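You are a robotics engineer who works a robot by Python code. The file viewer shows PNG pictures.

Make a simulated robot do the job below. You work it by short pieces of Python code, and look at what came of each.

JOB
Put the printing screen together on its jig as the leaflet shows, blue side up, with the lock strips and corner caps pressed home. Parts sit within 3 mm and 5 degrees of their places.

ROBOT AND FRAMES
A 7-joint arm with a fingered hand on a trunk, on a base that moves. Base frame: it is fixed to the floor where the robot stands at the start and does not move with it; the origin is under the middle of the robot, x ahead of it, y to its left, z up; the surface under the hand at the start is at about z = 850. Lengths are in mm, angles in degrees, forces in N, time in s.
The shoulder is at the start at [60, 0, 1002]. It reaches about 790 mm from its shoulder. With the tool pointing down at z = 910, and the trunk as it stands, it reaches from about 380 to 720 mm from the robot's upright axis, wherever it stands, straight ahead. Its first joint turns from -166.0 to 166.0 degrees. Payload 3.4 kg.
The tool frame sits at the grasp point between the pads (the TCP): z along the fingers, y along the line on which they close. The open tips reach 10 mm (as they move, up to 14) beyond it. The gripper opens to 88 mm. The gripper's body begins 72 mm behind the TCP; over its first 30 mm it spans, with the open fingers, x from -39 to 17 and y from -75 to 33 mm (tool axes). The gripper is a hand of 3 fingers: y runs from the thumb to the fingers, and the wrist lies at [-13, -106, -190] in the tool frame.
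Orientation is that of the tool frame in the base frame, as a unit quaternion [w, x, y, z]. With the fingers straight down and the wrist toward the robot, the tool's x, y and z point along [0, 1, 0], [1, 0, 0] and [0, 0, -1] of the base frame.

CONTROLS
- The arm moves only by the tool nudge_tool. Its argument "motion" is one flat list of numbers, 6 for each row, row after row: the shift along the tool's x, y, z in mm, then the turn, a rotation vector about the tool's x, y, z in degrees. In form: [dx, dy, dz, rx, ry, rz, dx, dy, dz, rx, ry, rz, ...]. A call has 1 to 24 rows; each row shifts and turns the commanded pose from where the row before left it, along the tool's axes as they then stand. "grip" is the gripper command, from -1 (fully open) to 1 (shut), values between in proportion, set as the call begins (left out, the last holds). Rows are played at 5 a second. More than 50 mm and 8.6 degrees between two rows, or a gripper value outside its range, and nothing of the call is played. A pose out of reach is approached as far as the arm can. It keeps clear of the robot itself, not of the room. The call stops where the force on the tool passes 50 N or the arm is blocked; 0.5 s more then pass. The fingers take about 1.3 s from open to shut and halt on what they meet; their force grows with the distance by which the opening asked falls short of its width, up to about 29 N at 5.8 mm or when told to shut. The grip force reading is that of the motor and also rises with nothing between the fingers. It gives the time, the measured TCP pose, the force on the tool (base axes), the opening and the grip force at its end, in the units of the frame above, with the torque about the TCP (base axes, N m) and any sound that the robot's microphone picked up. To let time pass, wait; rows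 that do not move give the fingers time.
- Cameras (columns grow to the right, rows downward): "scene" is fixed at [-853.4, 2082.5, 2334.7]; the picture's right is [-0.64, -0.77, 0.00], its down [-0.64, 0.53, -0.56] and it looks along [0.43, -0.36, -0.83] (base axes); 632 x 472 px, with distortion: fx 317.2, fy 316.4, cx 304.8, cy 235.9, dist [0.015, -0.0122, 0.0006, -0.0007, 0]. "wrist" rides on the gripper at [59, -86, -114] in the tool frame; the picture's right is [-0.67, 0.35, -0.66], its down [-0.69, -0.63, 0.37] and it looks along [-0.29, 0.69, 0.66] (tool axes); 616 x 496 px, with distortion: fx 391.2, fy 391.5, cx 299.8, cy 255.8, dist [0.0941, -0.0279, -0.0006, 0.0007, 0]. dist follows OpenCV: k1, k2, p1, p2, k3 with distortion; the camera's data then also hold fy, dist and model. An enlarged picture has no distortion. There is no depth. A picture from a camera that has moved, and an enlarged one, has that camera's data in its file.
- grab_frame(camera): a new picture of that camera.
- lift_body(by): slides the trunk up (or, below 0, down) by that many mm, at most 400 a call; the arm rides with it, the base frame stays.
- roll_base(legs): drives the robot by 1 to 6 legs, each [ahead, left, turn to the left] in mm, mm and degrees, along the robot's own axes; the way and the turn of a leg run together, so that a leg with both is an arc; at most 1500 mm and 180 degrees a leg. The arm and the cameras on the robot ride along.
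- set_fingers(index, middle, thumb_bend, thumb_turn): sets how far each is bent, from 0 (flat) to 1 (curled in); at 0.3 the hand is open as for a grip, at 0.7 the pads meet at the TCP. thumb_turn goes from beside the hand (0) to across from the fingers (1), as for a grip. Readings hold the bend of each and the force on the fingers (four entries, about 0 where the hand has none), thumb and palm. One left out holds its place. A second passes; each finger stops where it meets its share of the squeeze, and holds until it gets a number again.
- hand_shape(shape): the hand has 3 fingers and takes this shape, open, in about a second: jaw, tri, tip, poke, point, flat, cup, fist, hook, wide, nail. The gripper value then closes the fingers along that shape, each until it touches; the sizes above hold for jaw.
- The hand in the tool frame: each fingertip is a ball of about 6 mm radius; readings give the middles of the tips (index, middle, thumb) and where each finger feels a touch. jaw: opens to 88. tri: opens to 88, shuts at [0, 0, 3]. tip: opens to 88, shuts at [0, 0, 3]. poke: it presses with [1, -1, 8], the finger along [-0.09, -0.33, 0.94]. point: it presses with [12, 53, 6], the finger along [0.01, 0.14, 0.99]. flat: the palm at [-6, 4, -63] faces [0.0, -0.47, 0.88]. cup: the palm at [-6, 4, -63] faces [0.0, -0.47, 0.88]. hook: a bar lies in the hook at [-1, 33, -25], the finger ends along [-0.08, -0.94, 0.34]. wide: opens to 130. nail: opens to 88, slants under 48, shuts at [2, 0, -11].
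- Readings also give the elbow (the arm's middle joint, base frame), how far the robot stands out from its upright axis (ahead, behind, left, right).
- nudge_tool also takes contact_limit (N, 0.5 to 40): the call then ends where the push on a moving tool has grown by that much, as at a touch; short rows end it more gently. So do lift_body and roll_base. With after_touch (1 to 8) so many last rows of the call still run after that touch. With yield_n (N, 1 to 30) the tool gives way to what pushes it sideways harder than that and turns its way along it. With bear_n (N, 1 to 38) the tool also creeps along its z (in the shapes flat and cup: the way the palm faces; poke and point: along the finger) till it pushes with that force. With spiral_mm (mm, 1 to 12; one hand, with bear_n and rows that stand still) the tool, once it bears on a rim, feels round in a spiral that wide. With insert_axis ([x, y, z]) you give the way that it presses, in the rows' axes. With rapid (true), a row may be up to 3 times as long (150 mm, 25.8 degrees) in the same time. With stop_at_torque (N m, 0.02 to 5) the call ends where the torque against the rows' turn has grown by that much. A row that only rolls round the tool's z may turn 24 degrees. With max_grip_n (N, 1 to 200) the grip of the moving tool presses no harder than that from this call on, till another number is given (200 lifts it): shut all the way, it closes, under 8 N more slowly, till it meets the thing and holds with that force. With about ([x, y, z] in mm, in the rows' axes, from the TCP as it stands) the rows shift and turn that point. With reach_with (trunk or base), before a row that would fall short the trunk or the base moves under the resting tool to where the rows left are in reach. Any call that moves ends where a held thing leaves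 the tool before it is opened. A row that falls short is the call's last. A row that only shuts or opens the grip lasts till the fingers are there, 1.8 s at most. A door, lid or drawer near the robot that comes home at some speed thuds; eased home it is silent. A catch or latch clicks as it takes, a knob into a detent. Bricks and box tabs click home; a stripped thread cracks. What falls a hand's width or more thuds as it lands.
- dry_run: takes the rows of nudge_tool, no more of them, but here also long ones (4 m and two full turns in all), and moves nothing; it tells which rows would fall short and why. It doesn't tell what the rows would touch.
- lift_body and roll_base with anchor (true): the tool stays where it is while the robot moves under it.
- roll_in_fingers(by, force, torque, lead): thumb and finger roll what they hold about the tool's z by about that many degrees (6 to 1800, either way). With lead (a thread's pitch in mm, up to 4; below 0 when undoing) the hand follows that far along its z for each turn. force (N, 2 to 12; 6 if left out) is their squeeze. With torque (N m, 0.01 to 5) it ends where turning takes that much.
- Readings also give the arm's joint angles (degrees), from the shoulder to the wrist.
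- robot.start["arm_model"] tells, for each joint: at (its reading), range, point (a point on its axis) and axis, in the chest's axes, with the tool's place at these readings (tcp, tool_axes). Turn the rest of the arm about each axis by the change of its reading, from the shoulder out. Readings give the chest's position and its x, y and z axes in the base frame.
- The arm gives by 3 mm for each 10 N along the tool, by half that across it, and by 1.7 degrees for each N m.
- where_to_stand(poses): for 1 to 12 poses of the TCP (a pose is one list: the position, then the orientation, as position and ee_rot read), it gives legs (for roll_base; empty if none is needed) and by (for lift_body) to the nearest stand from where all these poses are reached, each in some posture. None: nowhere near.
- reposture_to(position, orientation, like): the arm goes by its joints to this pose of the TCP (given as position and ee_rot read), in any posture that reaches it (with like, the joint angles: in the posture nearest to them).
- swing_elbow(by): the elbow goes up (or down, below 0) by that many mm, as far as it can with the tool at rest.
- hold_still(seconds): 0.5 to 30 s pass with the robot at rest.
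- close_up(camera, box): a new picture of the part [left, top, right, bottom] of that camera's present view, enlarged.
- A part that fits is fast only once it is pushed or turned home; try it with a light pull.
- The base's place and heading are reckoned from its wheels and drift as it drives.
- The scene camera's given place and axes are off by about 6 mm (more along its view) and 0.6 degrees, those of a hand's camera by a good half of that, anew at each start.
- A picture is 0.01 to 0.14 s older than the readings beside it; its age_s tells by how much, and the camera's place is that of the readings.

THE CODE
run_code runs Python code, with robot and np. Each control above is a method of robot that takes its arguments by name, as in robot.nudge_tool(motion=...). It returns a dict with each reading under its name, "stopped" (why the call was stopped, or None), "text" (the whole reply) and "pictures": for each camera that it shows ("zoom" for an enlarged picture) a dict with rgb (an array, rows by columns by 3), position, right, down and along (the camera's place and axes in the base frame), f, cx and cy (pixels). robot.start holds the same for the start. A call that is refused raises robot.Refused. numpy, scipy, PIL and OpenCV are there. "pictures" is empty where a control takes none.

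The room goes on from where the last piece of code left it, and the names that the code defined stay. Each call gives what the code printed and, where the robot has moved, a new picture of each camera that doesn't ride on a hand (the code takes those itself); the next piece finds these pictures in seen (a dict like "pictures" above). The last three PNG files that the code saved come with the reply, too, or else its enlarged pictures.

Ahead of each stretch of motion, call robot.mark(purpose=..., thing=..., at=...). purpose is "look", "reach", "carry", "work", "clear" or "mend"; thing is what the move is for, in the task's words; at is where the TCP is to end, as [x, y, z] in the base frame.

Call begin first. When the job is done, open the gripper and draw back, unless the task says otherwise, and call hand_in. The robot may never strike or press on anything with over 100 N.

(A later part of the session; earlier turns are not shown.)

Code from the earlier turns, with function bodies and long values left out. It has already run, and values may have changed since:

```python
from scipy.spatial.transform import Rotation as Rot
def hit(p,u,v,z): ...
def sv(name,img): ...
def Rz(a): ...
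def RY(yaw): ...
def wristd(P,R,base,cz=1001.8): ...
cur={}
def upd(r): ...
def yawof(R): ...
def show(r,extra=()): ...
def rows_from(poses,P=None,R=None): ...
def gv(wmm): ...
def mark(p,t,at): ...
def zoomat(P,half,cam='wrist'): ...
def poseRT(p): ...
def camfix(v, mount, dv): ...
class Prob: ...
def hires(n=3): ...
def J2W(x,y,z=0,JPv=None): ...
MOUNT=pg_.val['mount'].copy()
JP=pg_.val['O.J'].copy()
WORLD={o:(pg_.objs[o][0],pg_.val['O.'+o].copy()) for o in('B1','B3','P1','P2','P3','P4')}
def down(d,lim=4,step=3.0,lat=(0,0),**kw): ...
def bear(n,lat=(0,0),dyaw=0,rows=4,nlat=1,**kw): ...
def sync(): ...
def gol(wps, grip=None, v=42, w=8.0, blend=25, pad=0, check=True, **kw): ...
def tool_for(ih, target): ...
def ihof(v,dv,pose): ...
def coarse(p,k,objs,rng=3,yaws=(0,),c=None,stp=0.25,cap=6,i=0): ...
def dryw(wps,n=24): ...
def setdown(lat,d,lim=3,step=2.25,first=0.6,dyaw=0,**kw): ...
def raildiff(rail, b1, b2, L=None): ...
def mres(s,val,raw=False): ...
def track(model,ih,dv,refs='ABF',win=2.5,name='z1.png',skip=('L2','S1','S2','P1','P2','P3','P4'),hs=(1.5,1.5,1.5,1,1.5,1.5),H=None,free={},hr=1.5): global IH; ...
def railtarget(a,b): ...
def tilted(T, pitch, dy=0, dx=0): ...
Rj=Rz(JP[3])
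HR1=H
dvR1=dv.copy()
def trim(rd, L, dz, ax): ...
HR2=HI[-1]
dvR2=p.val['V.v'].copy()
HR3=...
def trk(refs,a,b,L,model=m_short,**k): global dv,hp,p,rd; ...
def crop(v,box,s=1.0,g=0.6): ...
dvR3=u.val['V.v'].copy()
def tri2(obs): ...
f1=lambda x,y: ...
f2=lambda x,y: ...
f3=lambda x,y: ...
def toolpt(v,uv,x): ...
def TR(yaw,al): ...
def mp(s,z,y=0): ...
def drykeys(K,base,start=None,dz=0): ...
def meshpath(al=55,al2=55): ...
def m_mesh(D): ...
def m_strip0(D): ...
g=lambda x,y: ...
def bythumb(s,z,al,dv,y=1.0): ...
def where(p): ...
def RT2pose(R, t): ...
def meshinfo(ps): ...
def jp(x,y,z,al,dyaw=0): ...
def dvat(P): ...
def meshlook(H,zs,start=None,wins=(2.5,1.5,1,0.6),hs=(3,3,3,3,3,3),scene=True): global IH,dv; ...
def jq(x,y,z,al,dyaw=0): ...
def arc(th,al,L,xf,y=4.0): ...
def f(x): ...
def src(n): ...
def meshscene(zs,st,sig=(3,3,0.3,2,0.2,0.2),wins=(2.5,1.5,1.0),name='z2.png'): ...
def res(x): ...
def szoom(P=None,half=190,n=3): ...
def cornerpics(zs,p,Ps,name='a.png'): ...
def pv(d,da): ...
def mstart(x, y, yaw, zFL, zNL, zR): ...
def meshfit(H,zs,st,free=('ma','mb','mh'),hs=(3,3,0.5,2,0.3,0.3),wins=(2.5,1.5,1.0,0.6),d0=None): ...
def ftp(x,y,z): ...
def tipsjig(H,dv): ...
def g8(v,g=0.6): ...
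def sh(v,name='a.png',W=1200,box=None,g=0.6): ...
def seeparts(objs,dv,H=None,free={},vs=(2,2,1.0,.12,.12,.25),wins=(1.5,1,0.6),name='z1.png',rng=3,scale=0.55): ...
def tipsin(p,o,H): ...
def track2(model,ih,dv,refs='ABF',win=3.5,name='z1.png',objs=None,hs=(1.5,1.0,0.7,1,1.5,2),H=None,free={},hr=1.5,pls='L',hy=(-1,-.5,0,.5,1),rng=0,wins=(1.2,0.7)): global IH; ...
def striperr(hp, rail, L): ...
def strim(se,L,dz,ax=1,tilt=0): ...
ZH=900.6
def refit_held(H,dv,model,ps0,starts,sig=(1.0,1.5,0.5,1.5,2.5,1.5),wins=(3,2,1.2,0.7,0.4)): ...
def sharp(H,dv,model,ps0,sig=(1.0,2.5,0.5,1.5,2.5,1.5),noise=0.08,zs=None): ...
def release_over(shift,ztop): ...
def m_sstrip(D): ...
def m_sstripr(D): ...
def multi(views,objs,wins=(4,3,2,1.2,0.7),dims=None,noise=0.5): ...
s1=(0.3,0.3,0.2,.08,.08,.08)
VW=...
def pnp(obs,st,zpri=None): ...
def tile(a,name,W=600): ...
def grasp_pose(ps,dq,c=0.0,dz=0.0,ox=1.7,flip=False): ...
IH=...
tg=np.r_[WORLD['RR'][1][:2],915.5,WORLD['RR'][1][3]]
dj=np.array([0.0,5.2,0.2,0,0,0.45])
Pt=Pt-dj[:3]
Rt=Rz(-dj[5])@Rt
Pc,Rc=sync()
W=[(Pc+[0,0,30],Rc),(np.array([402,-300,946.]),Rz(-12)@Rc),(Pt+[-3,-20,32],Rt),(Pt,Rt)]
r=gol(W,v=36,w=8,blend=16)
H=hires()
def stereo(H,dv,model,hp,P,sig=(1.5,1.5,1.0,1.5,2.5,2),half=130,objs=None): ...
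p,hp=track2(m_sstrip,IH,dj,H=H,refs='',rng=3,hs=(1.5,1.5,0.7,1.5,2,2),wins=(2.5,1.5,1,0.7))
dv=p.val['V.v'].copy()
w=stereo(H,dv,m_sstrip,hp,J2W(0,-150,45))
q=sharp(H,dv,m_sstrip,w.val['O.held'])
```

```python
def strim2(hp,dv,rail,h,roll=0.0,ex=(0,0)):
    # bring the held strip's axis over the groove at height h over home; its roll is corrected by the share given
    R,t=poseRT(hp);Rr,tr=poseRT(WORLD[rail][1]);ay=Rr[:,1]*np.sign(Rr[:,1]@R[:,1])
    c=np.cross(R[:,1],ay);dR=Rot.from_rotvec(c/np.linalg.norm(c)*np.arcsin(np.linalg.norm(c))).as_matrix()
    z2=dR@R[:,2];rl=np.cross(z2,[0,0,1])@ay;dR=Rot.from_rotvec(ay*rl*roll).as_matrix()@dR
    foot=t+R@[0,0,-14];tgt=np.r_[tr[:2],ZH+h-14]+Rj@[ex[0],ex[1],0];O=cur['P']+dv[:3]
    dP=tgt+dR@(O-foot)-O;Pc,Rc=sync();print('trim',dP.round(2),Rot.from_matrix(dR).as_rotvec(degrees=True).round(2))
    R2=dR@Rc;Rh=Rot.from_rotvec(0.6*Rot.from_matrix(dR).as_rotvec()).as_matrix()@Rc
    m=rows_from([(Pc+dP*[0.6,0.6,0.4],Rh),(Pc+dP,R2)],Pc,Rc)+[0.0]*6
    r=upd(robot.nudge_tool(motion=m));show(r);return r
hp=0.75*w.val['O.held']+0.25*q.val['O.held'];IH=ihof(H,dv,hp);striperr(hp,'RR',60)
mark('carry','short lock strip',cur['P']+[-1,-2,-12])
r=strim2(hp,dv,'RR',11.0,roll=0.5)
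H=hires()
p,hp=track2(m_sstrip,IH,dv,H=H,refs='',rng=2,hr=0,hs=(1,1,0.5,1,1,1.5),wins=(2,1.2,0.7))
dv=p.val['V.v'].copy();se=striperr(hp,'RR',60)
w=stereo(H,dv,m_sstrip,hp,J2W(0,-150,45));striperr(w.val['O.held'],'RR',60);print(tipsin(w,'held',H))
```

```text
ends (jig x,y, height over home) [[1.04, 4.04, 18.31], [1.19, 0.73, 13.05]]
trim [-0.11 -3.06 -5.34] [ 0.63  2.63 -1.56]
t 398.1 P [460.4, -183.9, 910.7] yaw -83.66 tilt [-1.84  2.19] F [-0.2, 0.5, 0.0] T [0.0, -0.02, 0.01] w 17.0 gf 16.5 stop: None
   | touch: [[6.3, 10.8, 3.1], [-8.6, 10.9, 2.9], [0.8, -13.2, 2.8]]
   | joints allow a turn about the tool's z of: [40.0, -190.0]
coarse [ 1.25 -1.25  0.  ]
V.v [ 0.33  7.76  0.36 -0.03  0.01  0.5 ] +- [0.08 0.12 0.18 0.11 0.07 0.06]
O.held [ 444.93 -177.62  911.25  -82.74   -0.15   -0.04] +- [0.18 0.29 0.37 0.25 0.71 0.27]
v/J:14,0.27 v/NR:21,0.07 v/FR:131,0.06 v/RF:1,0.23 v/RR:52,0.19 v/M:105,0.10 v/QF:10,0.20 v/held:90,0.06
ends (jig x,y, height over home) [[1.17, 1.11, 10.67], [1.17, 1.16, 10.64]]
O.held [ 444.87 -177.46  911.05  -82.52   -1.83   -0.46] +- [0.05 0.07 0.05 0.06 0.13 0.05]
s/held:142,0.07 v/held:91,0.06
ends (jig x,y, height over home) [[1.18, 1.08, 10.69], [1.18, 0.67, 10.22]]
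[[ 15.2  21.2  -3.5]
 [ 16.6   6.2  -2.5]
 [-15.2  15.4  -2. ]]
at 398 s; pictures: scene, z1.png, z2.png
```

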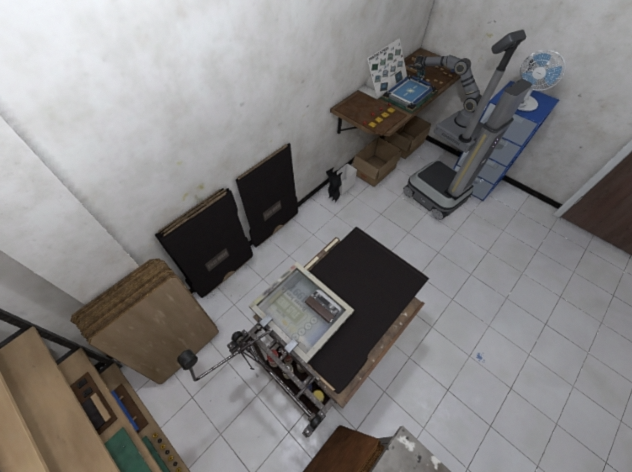

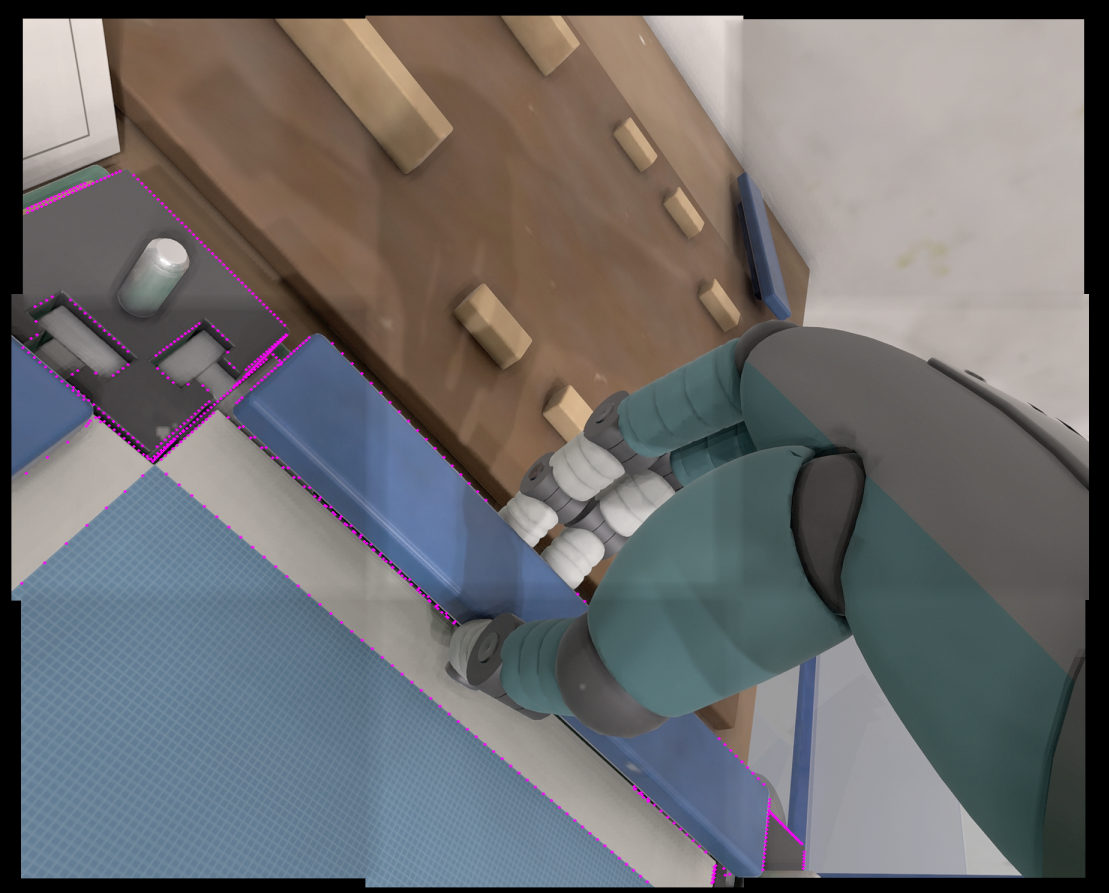

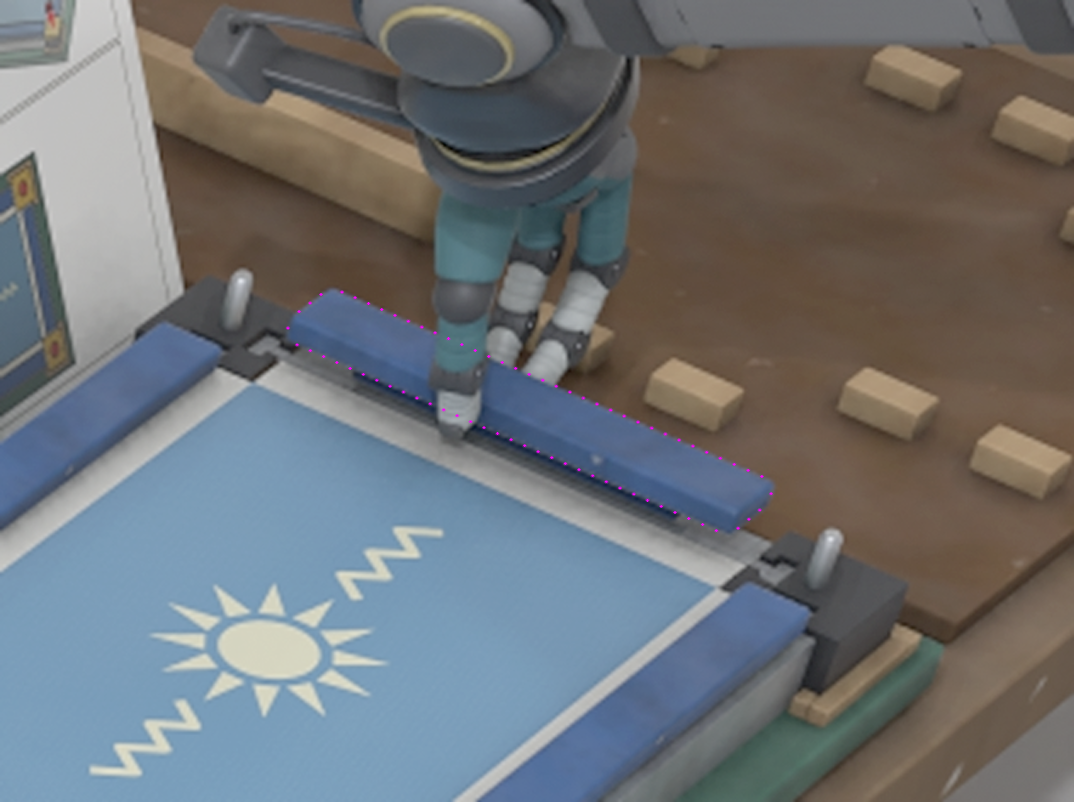

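```python
hp=w.val['O.held'].copy();IH=ihof(H,dv,hp)
r=setdown(tuple((Rj@[-1.3,-1.0,0])[:2]),9.0,lim=3,step=2.1,first=0.6);print(r['finger forces'])
H=hires()
p,hp=track2(m_sstrip,IH,dv,H=H,refs='',rng=2,hr=0,hs=(1,1,0.5,1,1,1.5),wins=(2,1.2,0.7))
dv=p.val['V.v'].copy();se=striperr(hp,'RR',60)
```

```text
t 399.8 P [458.5, -184.7, 904.2] yaw -83.66 tilt [-1.84  2.19] F [1.8, 0.5, 1.2] T [0.01, -0.03, 0.01] w 17.5 gf 16.1 stop: stopped in row 5: the force on the tool changed by as much as was asked; the commanded pose now lies on the row's line, as far along as the tool got
   | touch: [[6.0, 10.5, 3.0], [-8.5, 11.2, 2.6], [0.4, -14.2, 2.9]]
   | joints allow a turn about the tool's z of: [40.0, -190.0]
   | stopped in row 5: the force on the tool changed by as much as was asked; the commanded pose now lies on the row's line, as far along as the tool got
[10.5, 5.8, 0.0, 0.1, 18.6, 0.0]
coarse [0.5  0.25 0.  ]
V.v [-0.16  7.24 -0.08 -0.   -0.03  0.51] +- [0.08 0.14 0.21 0.11 0.07 0.06]
O.held [ 443.3  -179.2   904.53  -82.58   -1.26    1.23] +- [0.17 0.34 0.4  0.31 0.87 0.34]
v/J:14,0.05 v/NR:20,0.06 v/FR:130,0.05 v/RR:27,0.07 v/M:77,0.10 v/QF:12,0.15 v/held:83,0.09
ends (jig x,y, height over home) [[-1.01, -0.33, 2.48], [-0.97, -0.58, 5.39]]
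at 400 s; pictures: scene, z1.png
```

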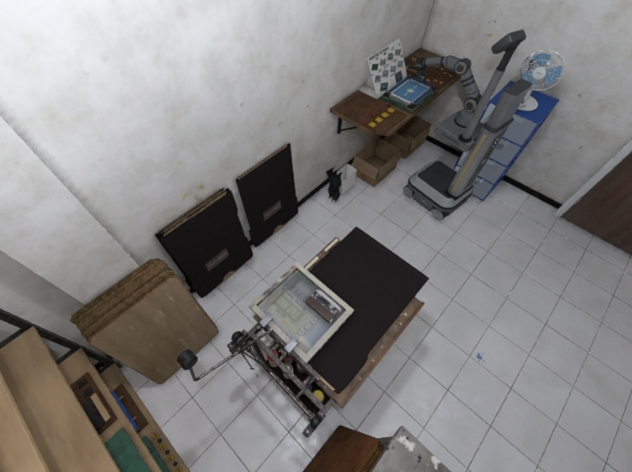

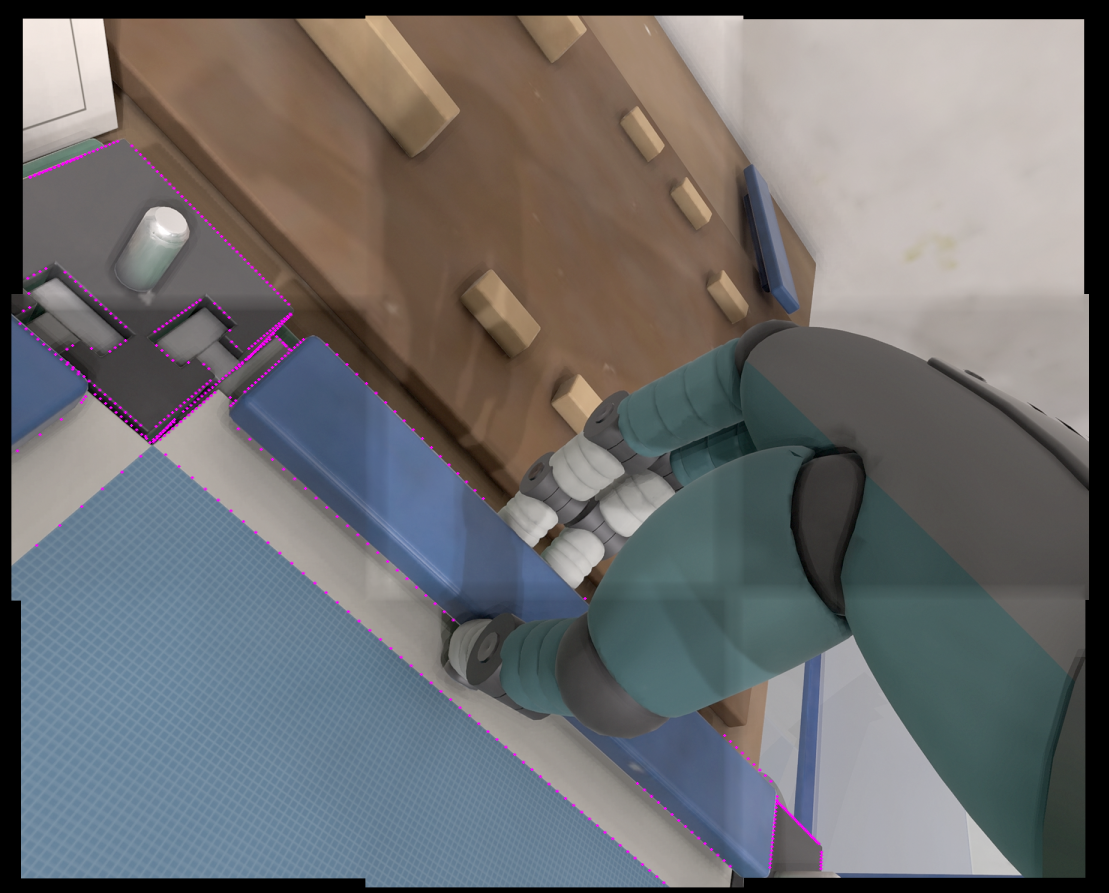

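```python
w=stereo(H,dv,m_sstrip,hp,J2W(0,-150,35),half=100);striperr(w.val['O.held'],'RR',60);print(tipsin(w,'held',H))
```

```text
O.held [ 443.34 -179.86  903.79  -82.47   -1.64    0.73] +- [0.05 0.07 0.06 0.06 0.17 0.05]
s/held:139,0.17 v/held:84,0.11
ends (jig x,y, height over home) [[-0.93, -0.99, 2.21], [-0.92, -1.46, 4.19]]
[[ 14.1  20.8  -2.7]
 [ 15.5   5.8  -2. ]
 [-16.2  14.9  -1.5]]
at 400 s; pictures: z2.png
```

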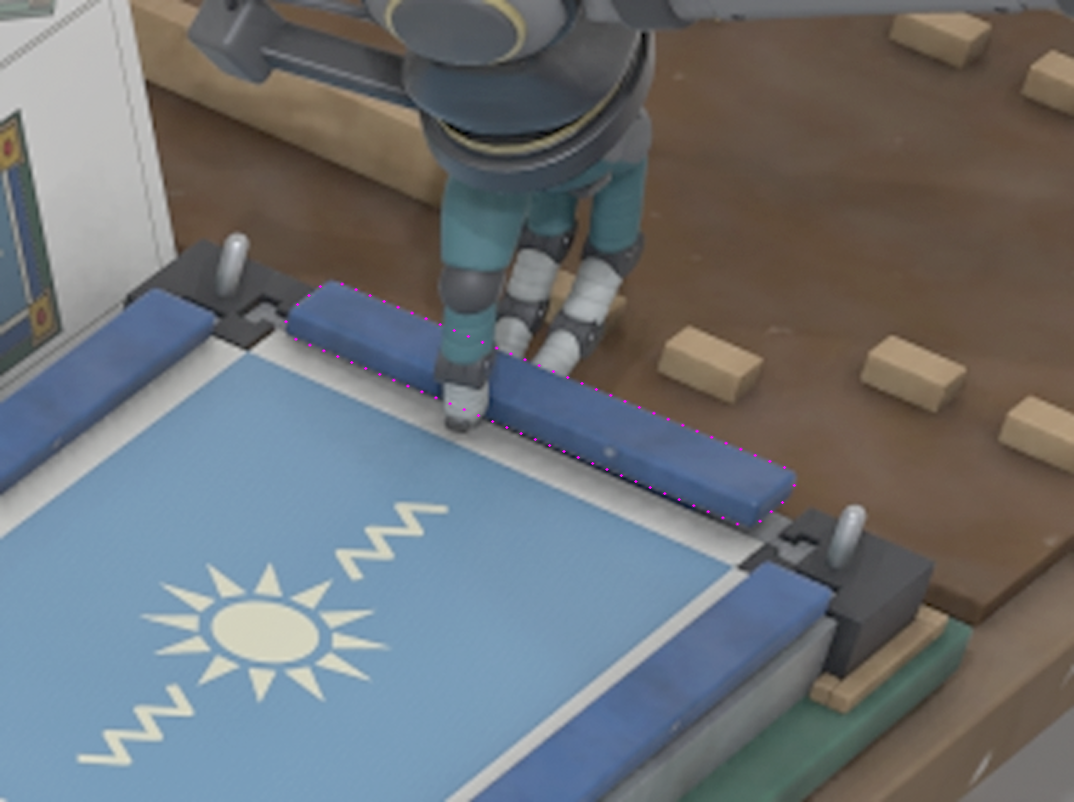

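```python
hp=0.5*(hp+w.val['O.held']);IH=ihof(H,dv,hp)
v=cur['R'].T@(Rj@np.array([1.2,1.0,0.0]))
r=upd(robot.nudge_tool(motion=[float(x) for x in v]+[0,0,0]+[0.0]*6));show(r);print(r['finger forces'])
H=hires()
p,hp=track2(m_sstrip,IH,dv,H=H,refs='',rng=2,hr=0,hs=(1,1,0.5,1,1.5,2),wins=(3,2,1.2,0.7))
dv=p.val['V.v'].copy();se=striperr(hp,'RR',60)
w=stereo(H,dv,m_sstrip,hp,J2W(0,-150,35),half=100);striperr(w.val['O.held'],'RR',60);print(tipsin(w,'held',H))
```

```text
t 400.4 P [459.0, -183.1, 903.2] yaw -83.77 tilt [-1.85  2.31] F [-0.6, 0.4, -0.5] T [0.01, 0.02, 0.0] w 17.1 gf 16.5 stop: None
   | touch: [[5.8, 10.9, 2.7], [-9.1, 10.7, 2.5], [0.2, -13.3, 3.3]]
   | joints allow a turn about the tool's z of: [40.0, -190.0]
[10.6, 6.0, 0.1, 0.1, 16.4, 0.0]
coarse [-0.25  1.75  0.  ]
V.v [ 0.11  5.85  0.45 -0.03  0.03  0.52] +- [0.07 0.13 0.19 0.11 0.06 0.06]
O.held [ 444.04 -179.81  903.39  -83.07   -0.22    0.57] +- [0.17 0.29 0.38 0.24 0.92 0.27]
v/J:15,0.19 v/NR:23,0.06 v/FR:134,0.07 v/RR:27,0.09 v/M:77,0.08 v/QF:13,0.21 v/held:86,0.04
ends (jig x,y, height over home) [[-0.15, -1.3, 2.17], [-0.14, -0.55, 3.4]]
O.held [ 444.12 -180.13  902.85  -82.43   -4.13   -0.91] +- [0.05 0.07 0.05 0.06 0.15 0.06]
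s/held:139,0.08 v/held:79,0.08
ends (jig x,y, height over home) [[0.13, -1.93, 2.66], [0.13, -2.55, 1.92]]
[[ 13.7  20.9  -3. ]
 [ 15.2   5.9  -2. ]
 [-18.1  15.2  -0.1]]
at 400 s; pictures: scene, z1.png, z2.png
```

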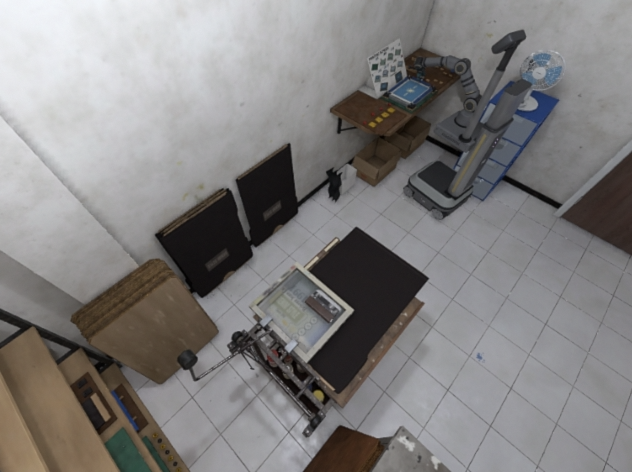

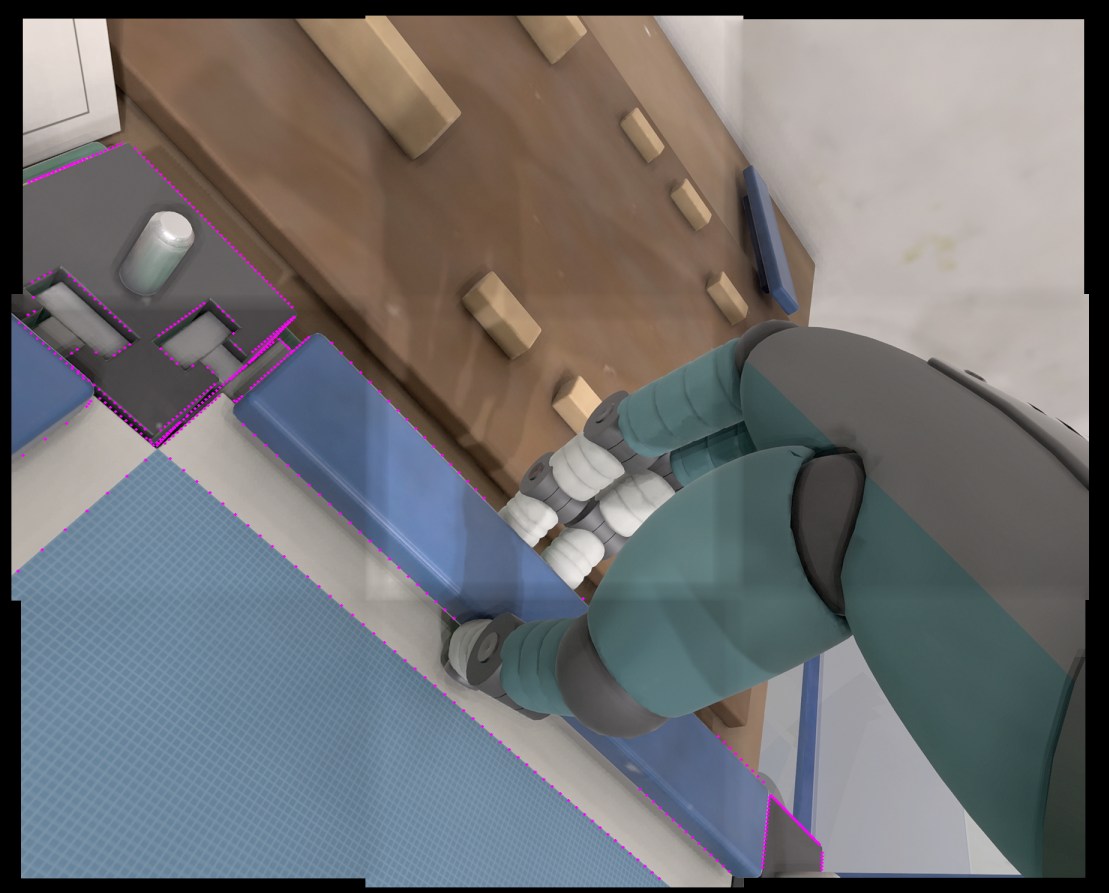

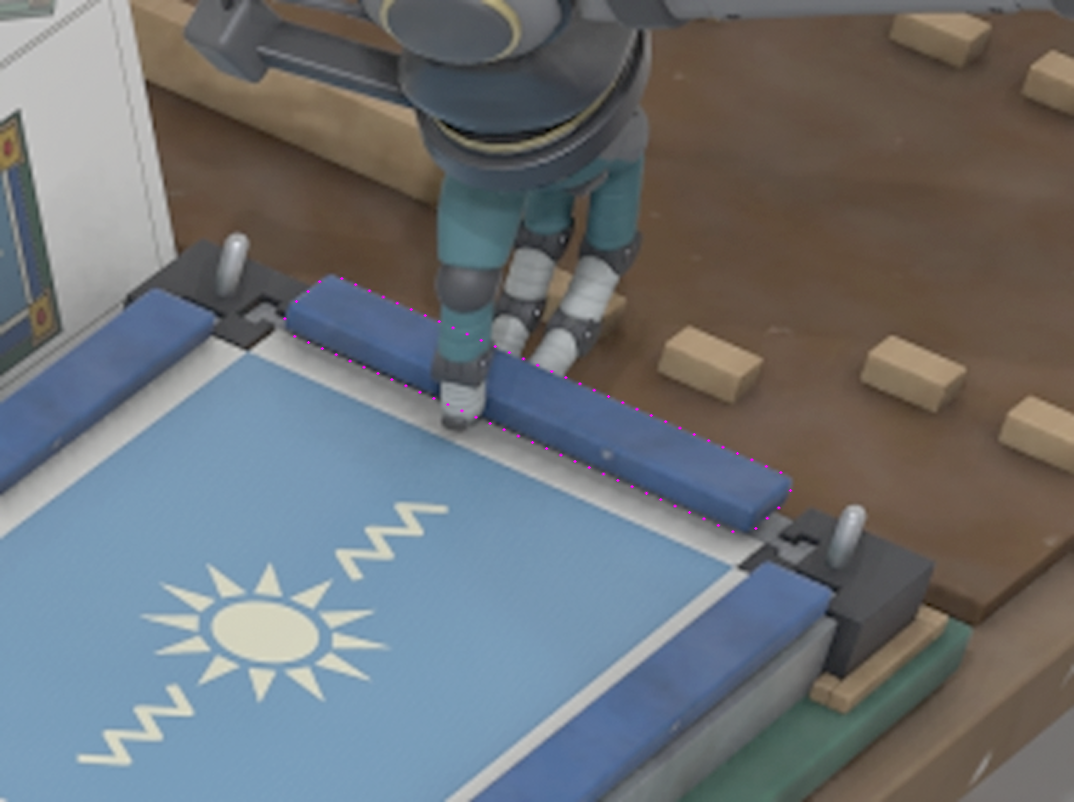

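```python
WORLD['QR']=(m_sstrip,np.r_[WORLD['RR'][1][:2],ZH+1.8,WORLD['RR'][1][3],0,0])
def release_over(shift,ztop,along=0.0):
    Pc,Rc=sync();P0=cur['P'].copy();P0[:2]=Pc[:2]
    Rl=RY(yawof(Rc));u=Rl[:,1];a=Rl[:,0]*along
    Pp=P0-u*shift+a;Pp[2]=ztop
    mark('work','lock strip',Pp-[0,0,5])
    h=ztop-P0[2]
    ps=[(P0+[0,0,0.6],Rc),(P0+[0,0,1.5],Rc),(P0+[0,0,0.55*h],Rc),(P0-2*u+0.1*a+[0,0,h+0.5],Rl),(P0-0.5*shift*u+0.5*a+[0,0,h+2],Rl),(Pp+2*u-0.1*a+[0,0,1.0],Rl),(Pp,Rl)]
    r=upd(robot.nudge_tool(motion=rows_from(ps,Pc,Rc),grip=gv(33)));show(r);print(r['fingertips']);return r
r=release_over(22.8,916.5,along=-13.3)
H=hires()
p,_=track2(None,None,dv,H=H,refs='',rng=2.5,free={'QR':(0.5,0.5,3,0.5,2,2)},wins=(3,2,1.2,0.7))
dv=p.val['V.v'].copy();hp=p.val['O.QR'].copy();se=striperr(hp,'RR',60)
print(tipsin(p,'QR',H))
```

```text
t 403.3 P [444.6, -163.4, 918.1] yaw -83.70 tilt [-0.34 -0.13] F [0.2, 1.1, -0.6] T [0.0, 0.02, 0.01] w 31.3 gf 0.0 stop: None
   | joints allow a turn about the tool's z of: [50.0, -210.0]
[[5.0, 21.7, 3.8], [-8.4, 22.7, 4.1], [0.6, -21.8, 3.5]]
coarse [ 0.75 -2.5   0.  ]
V.v [-0.13  7.24 -1.21  0.   -0.04  0.52] +- [0.11 0.1  0.12 0.1  0.06 0.06]
O.QR [ 444.04 -179.07  902.63  -82.69    1.11   -0.02] +- [0.22 0.31 0.43 0.33 0.98 0.34]
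v/NR:85,0.06 v/FR:116,0.09 v/RR:22,0.11 v/M:86,0.11 v/QF:18,0.21 v/QN:2,0.31 v/QR:85,0.03
ends (jig x,y, height over home) [[0.13, 0.14, 2.21], [0.14, 0.09, 1.87]]
[[ -1.1   8.1  10.5]
 [ -0.3  -5.3  10.2]
 [-44.7   4.1   9.7]]
at 403 s; pictures: scene, z1.png
```

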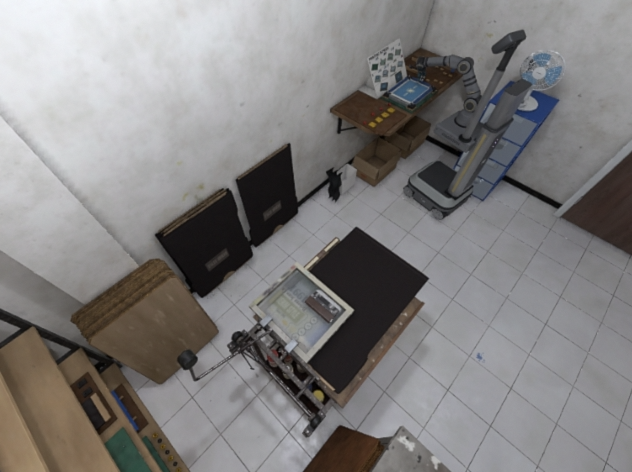

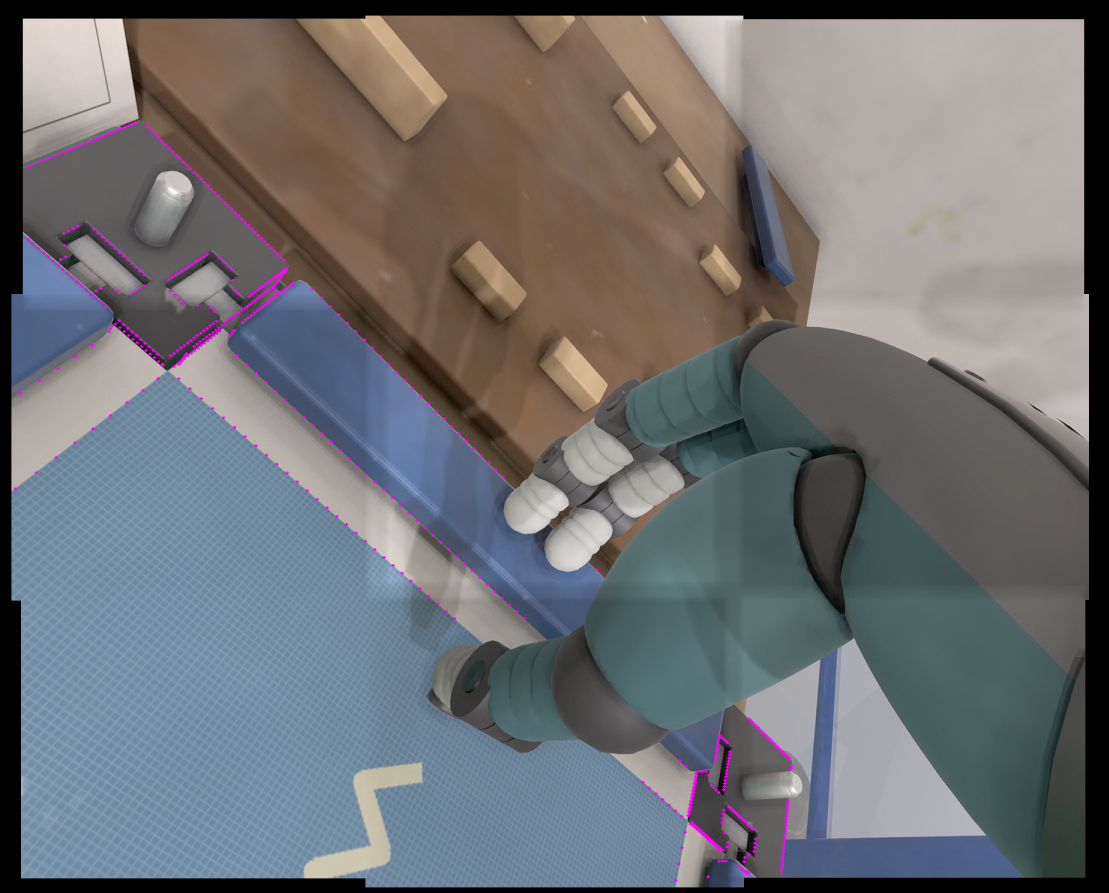

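```python
r=down(2.0,lim=3,step=2.0,lat=tuple((Rj@[-1.0,0.3,0])[:2]))
r=bear(20,rows=7);print(r['finger forces'],r['fingertips'])
H=hires();HRR=H
p,_=track2(None,None,dv,H=H,refs='',rng=2.5,free={'QR':(0.5,0.5,3,0.5,2,2)},wins=(3,2,1.2,0.7))
dv=p.val['V.v'].copy();dvRR=dv.copy();hp=p.val['O.QR'].copy();se=striperr(hp,'RR',60)
print(tipsin(p,'QR',H))
```

```text
t 404.0 P [443.3, -162.6, 914.8] yaw -83.70 tilt [-0.34 -0.13] F [0.1, 0.4, 0.4] T [0.0, -0.03, -0.01] w 31.3 gf 0.1 stop: None
   | joints allow a turn about the tool's z of: [50.0, -210.0]
t 405.8 P [443.5, -161.9, 910.5] yaw -83.58 tilt [-1.1  -0.87] F [1.6, 2.9, 20.2] T [-0.45, -0.13, 0.06] w 33.0 gf 0.1 stop: None
   | mean force: [1.05, 0.27, 14.79]
   | touch: [[8.4, 22.2, 9.5], [-9.2, 21.0, 8.8], -]
   | joints allow a turn about the tool's z of: [50.0, -70.0]
   | heard: snap
[13.8, 6.4, 0.1, 0.0, 0.0, 0.1] [[5.5, 21.3, 2.9], [-9.2, 21.9, 2.8], [0.6, -21.8, 3.5]]
coarse [-0.75  2.5   0.  ]
V.v [ 0.1   5.83  0.48 -0.05 -0.03  0.53] +- [0.11 0.1  0.11 0.1  0.06 0.06]
O.QR [ 443.86 -178.97  901.17  -82.8     0.85    0.17] +- [0.23 0.31 0.39 0.33 0.94 0.33]
v/NR:85,0.07 v/FR:116,0.08 v/RR:20,0.11 v/M:85,0.07 v/QF:18,0.21 v/QN:2,0.21 v/QR:87,0.03
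ends (jig x,y, height over home) [[-0.08, 0.09, 0.51], [-0.08, 0.27, 0.64]]
[[ -1.2   7.8   7.7]
 [ -0.7  -6.9   7.6]
 [-44.3   3.2   5.5]]
at 406 s; pictures: scene, z1.png
```

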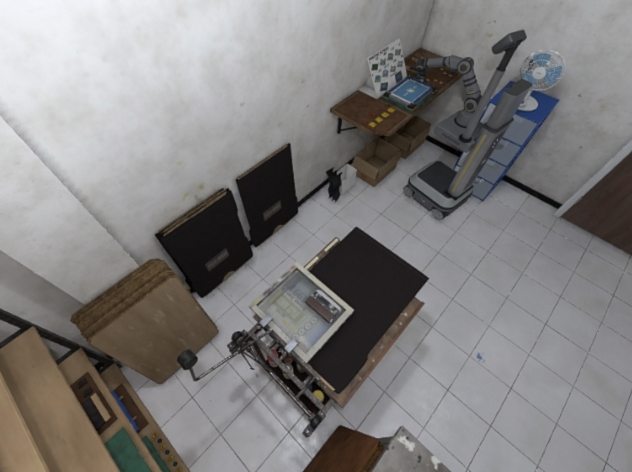

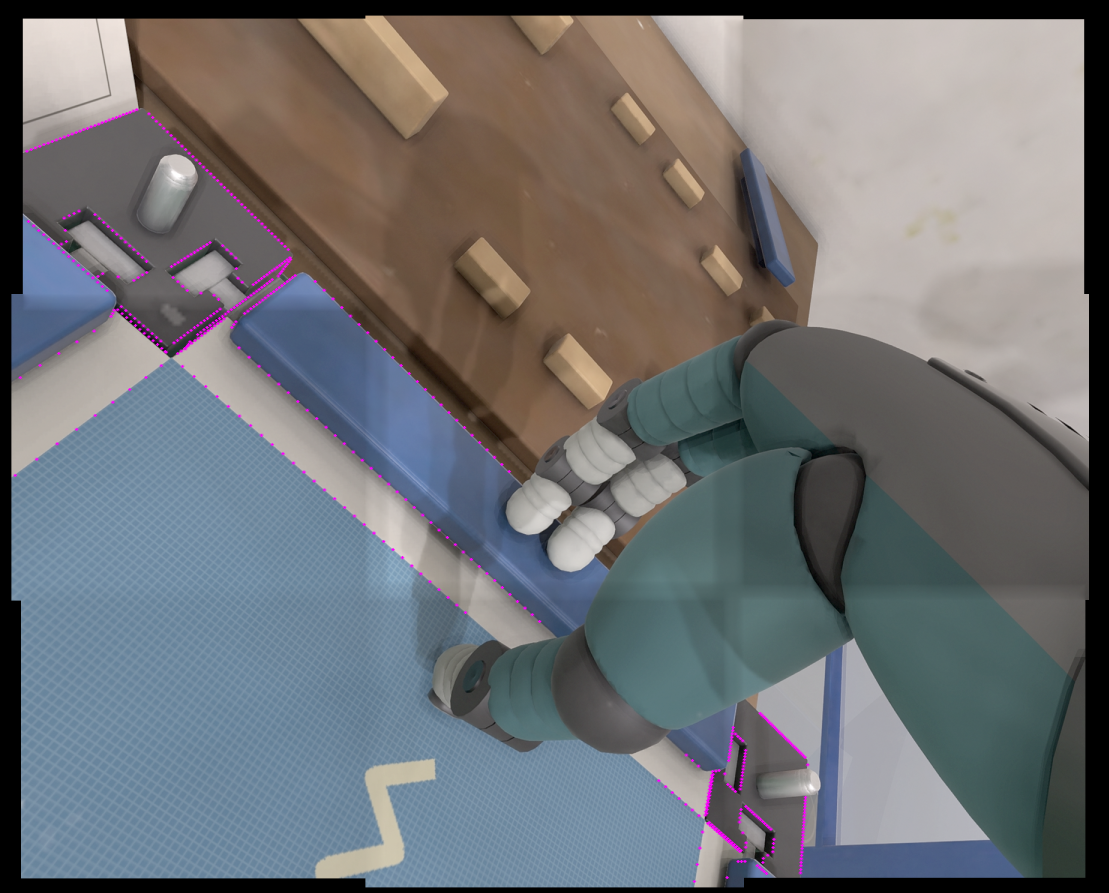

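```python
WORLD['QR']=(m_sstrip,np.r_[WORLD['RR'][1][:2],901.0,WORLD['RR'][1][3],0,0])
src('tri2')
zr=zoomat(np.array([150,-600,700.]),700,'scene');sh(zr,'a.png',W=1264,g=0.8)
c1=camfix(HR1,MOUNT,np.array(dvR1,float));c2=camfix(HR2,MOUNT,np.array(dvR2,float));c3=camfix(HR3,MOUNT,np.array(dvR3,float))
cR=camfix(HRR,MOUNT,dvRR)
k=1848/1200
for nm,c,uv in [('r1',c1,(889,278)),('r2',c2,(918,270)),('r3',c3,(848,314))]:print('table corner',hit(c,uv[0]*k,uv[1]*k,850).round(0))
print('edge',hit(c3,645*k,18*k,850).round(0),hit(c2,756*k,18*k,850).round(0))
```

```text
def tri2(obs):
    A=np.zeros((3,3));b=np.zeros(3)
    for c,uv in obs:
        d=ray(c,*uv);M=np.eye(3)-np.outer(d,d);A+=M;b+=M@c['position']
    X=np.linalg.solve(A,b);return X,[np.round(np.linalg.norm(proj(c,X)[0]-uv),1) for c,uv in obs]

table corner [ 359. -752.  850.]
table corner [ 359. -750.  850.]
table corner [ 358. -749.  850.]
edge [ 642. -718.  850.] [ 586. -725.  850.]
at 406 s; pictures: a.png
```

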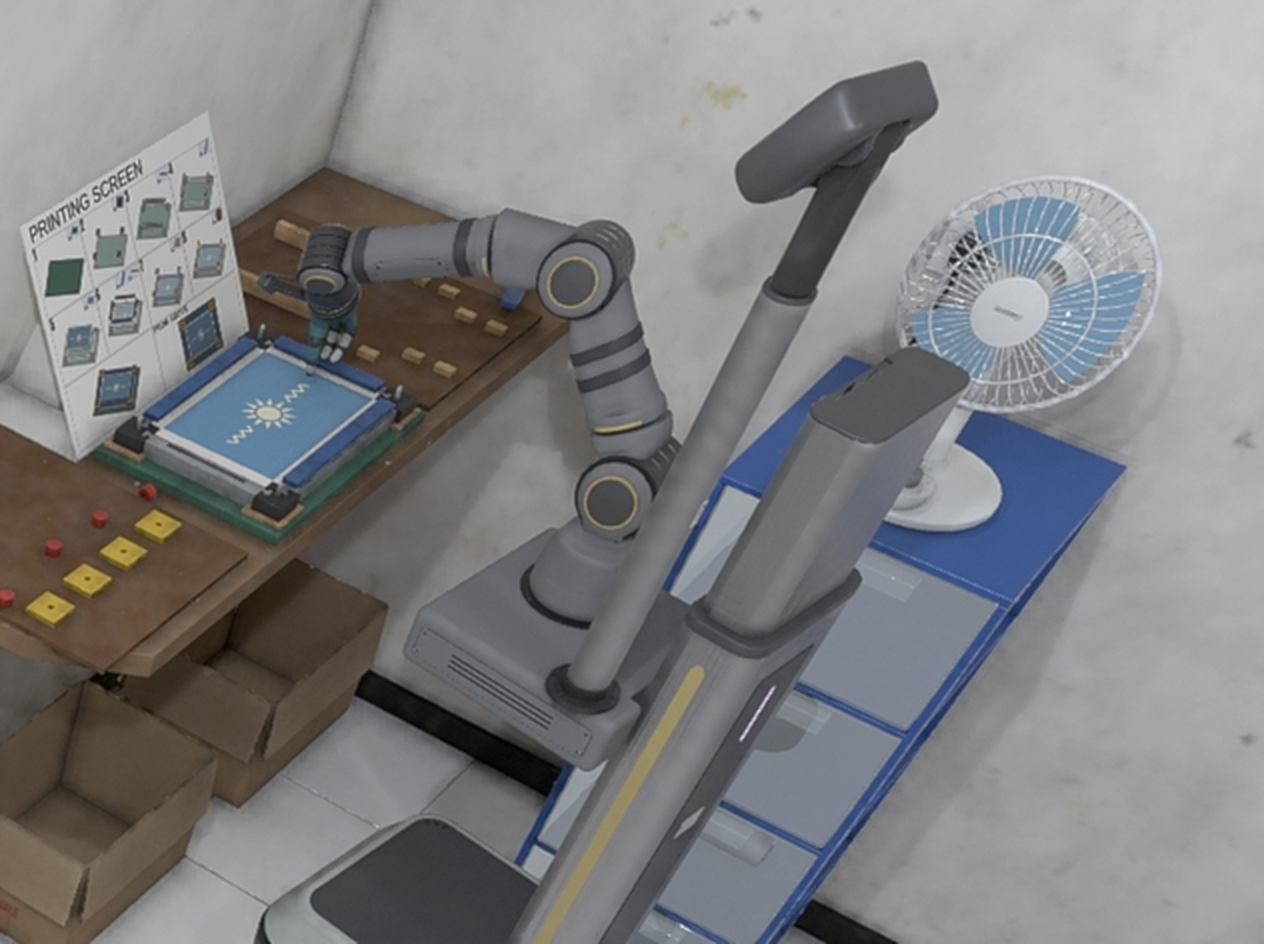

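```python
cz=camfix(zr,np.zeros(6),np.array([-2.4,1,-1.6,0.05,0.01,-0.05]))
for nm,uv,z in [('box R bottom left',(238,805),0),('box R bottom right?',(352,700),0),('box L bottom',(75,944),0),('skirting',(357,690),0),('skirting2',(560,795),0)]:
    print(nm,hit(cz,uv[0]/2,uv[1]/2,z).round(0))
for z in (200,250,300):print('box R top corners',z,hit(cz,385/2,603/2,z).round(0),hit(cz,270/2,705/2,z).round(0))
for z in (800,900,1000):print('cabinet top corners',z,[hit(cz,u/2,v/2,z).round(0).tolist() for u,v in [(845,356),(722,480),(1010,607),(1125,465)]])
print(cur['r']['robot x, y, heading'],cur['r']['stands out'],cur['r']['chest position'])
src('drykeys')
```

```text
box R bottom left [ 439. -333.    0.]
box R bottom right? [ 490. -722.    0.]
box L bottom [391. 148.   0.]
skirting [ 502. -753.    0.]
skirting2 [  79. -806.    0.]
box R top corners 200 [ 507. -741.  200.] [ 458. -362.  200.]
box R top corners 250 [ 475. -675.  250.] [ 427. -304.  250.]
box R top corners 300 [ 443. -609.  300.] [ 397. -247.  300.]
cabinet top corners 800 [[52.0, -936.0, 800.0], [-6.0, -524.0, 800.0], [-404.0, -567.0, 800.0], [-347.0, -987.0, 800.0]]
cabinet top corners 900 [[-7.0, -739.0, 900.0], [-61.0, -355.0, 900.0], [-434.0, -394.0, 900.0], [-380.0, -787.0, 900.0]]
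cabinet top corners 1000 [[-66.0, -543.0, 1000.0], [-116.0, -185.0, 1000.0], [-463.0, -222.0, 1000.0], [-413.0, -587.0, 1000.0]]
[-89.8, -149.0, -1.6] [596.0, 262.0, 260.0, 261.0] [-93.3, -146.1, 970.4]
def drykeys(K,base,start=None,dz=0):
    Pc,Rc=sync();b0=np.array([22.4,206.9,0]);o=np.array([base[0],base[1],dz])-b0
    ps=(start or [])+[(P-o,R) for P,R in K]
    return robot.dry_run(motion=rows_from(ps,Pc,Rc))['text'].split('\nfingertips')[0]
at 406 s; pictures: none, as the robot has not moved
```

```python
P0=cur['P'].copy();R0=RY(yawof(cur['R']))
Pm=np.array([428,-430,932.]);Rm=RY(21.9)
mark('reach','short lock strip',np.array([422,-610,871.]))
W=[(P0+[0,0,10],R0),(P0+[-1,-20,25],Rz(8)@R0),(Pm,Rm)]
r=gol(W,grip=gv(36),v=36,w=8.4,blend=12)
r=upd(robot.roll_base(legs=[[152,3,0]],anchor=True));show(r);print(r['robot x, y, heading'],r['chest position'],r['joint angles'])
H=hires();HSB0=H;sh(H,'a.png')
```

```text
t 409.5 P [426.5, -430.5, 931.7] yaw 21.92 tilt [-0.03  0.16] F [-0.2, -0.1, -1.2] T [-0.03, 0.04, -0.01] w 36.7 gf 0.1 stop: None
   | joints allow a turn about the tool's z of: [150.0, -30.0]
   aim [ 428. -430.  932.] rows 15 joints [60.4, 41.0, 33.2, 65.4, 12.4, 60.1, -65.7]
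t 413.2 P [426.6, -430.5, 930.9] yaw 22.02 tilt [-0.16 -0.03] F [0.9, -0.3, 0.7] T [-0.01, 0.0, 0.01] w 36.7 gf 0.1 stop: None
[59.1, -150.7, -1.5] [60.0, -149.0, 971.0] [91.1, 17.9, 41.3, 99.4, 27.9, 60.1, -88.4]
at 413 s; pictures: scene, a.png
```

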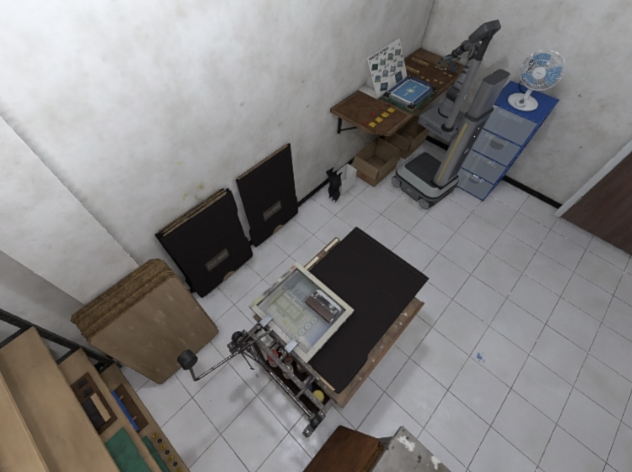

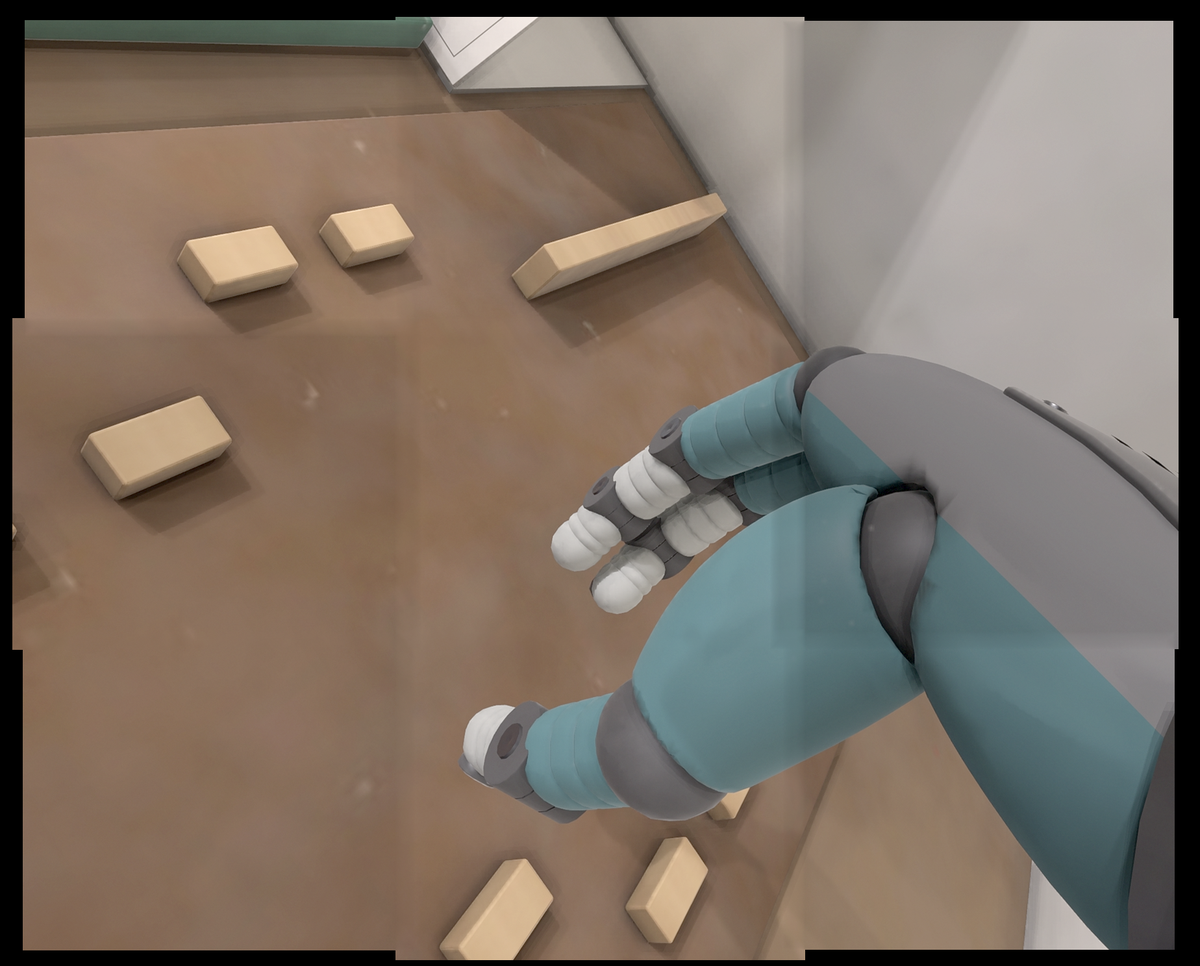

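```python
dq=np.array([1.5,5.5,0.1,0,0,0.55]);ps=WORLD['SB'][1].copy()
Pq,_=grasp_pose(ps,dq,c=3,dz=0);Rq=RY(ps[3]-dq[5]);Pq[2]+=14
print(Pq,wristd(Pq-[0,0,14],Rq,(59,-150.7,-1.5),971),Pq+Rq@[-13,-106,-190])
W=[(Pq+[0,25,25],Rq),(Pq,Rq)]
print(dryw(W+[(Pq-[0,0,16],Rq)]))
```

```text
[ 423.7  -615.59  884.82] 563.7184858709844 [ 330.17 -667.16 1074.82]
every row is in reach
at 413 s; pictures: scene
```

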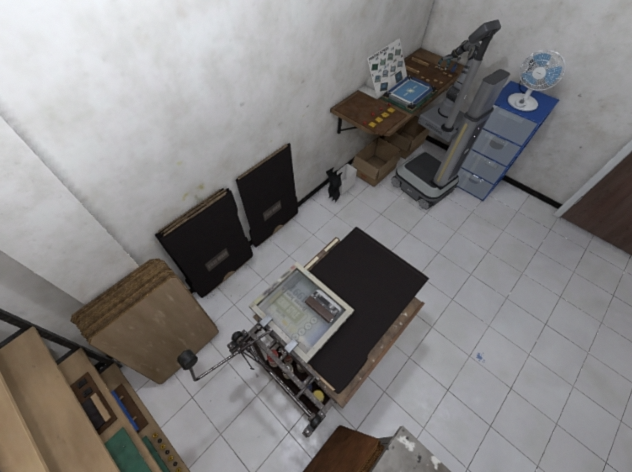

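```python
r=gol(W,v=32,w=5,blend=14)
H=hires();HSB1=H
VB=dict(v=(H,dq,(2.5,2.5,1.0,.15,.15,.3)),r1=VW['r1'],r2=VW['r2'],r3=VW['r3'],rr=(HRR,dvRR,s1),s=VW['s'])
p=Prob();p.view('v',H,0);p.val['V.v']=dq.copy();p.obj('SB',*WORLD['SB'],sig=0);d=coarse(p,'v',['SB'],6);print(d)
d0=dq.copy();d0[:2]-=d[:2];VB['v']=(H,d0,VB['v'][2])
p=multi(VB,{'SB':(m_sstrip,WORLD['SB'][1],(1,1,1,1,1,2),None)},wins=(3,2,1.2,0.7),noise=0.3)
sv('z1.png',p.draw('v',scale=0.6));print(tipsin(p,'SB',H))
```

```text
t 415.5 P [423.2, -616.2, 884.0] yaw 22.02 tilt [0. 0.] F [0.0, -0.9, 0.5] T [0.02, 0.02, 0.0] w 36.7 gf 0.1 stop: None
   | joints allow a turn about the tool's z of: [170.0, 0.0]
   aim [ 423.7  -615.59  884.82] rows 8 joints [74.6, 64.3, 28.7, 31.3, 11.2, 84.4, -86.2]
[-5.  -0.5  0. ]
V.v [ 7.19  6.98 -0.33 -0.12  0.03  0.63] +- [0.34 0.65 0.37 0.12 0.15 0.1 ]
V.r1 [-1.17  2.72  0.04 -0.06 -0.04  0.11] +- [0.27 0.28 0.18 0.04 0.06 0.05]
V.r2 [-0.65  3.19  0.53 -0.   -0.01 -0.04] +- [0.27 0.29 0.18 0.04 0.06 0.05]
V.r3 [-0.63  3.27  0.22 -0.01  0.05  0.06] +- [0.27 0.28 0.18 0.04 0.07 0.05]
V.rr [-0.    5.8   0.52 -0.06 -0.02  0.5 ] +- [0.27 0.28 0.18 0.04 0.06 0.05]
V.s [ 0.07 -1.21 -0.    0.    0.    0.  ] +- [0.5  0.61 0.1  0.01 0.01 0.01]
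O.SB [ 427.16 -613.66  870.91   22.44    4.56    2.41] +- [0.32 0.64 0.32 0.04 0.06 0.11]
v/SB:113,0.04 r1/SB:148,0.05 r2/SB:145,0.03 r3/SB:133,0.03 rr/SB:148,0.04 s/SB:148,0.15
[[ 27.8   7.8   9. ]
 [ 28.   -5.2   9.4]
 [-20.7   3.6   9.7]]
at 415 s; pictures: scene, z1.png
```

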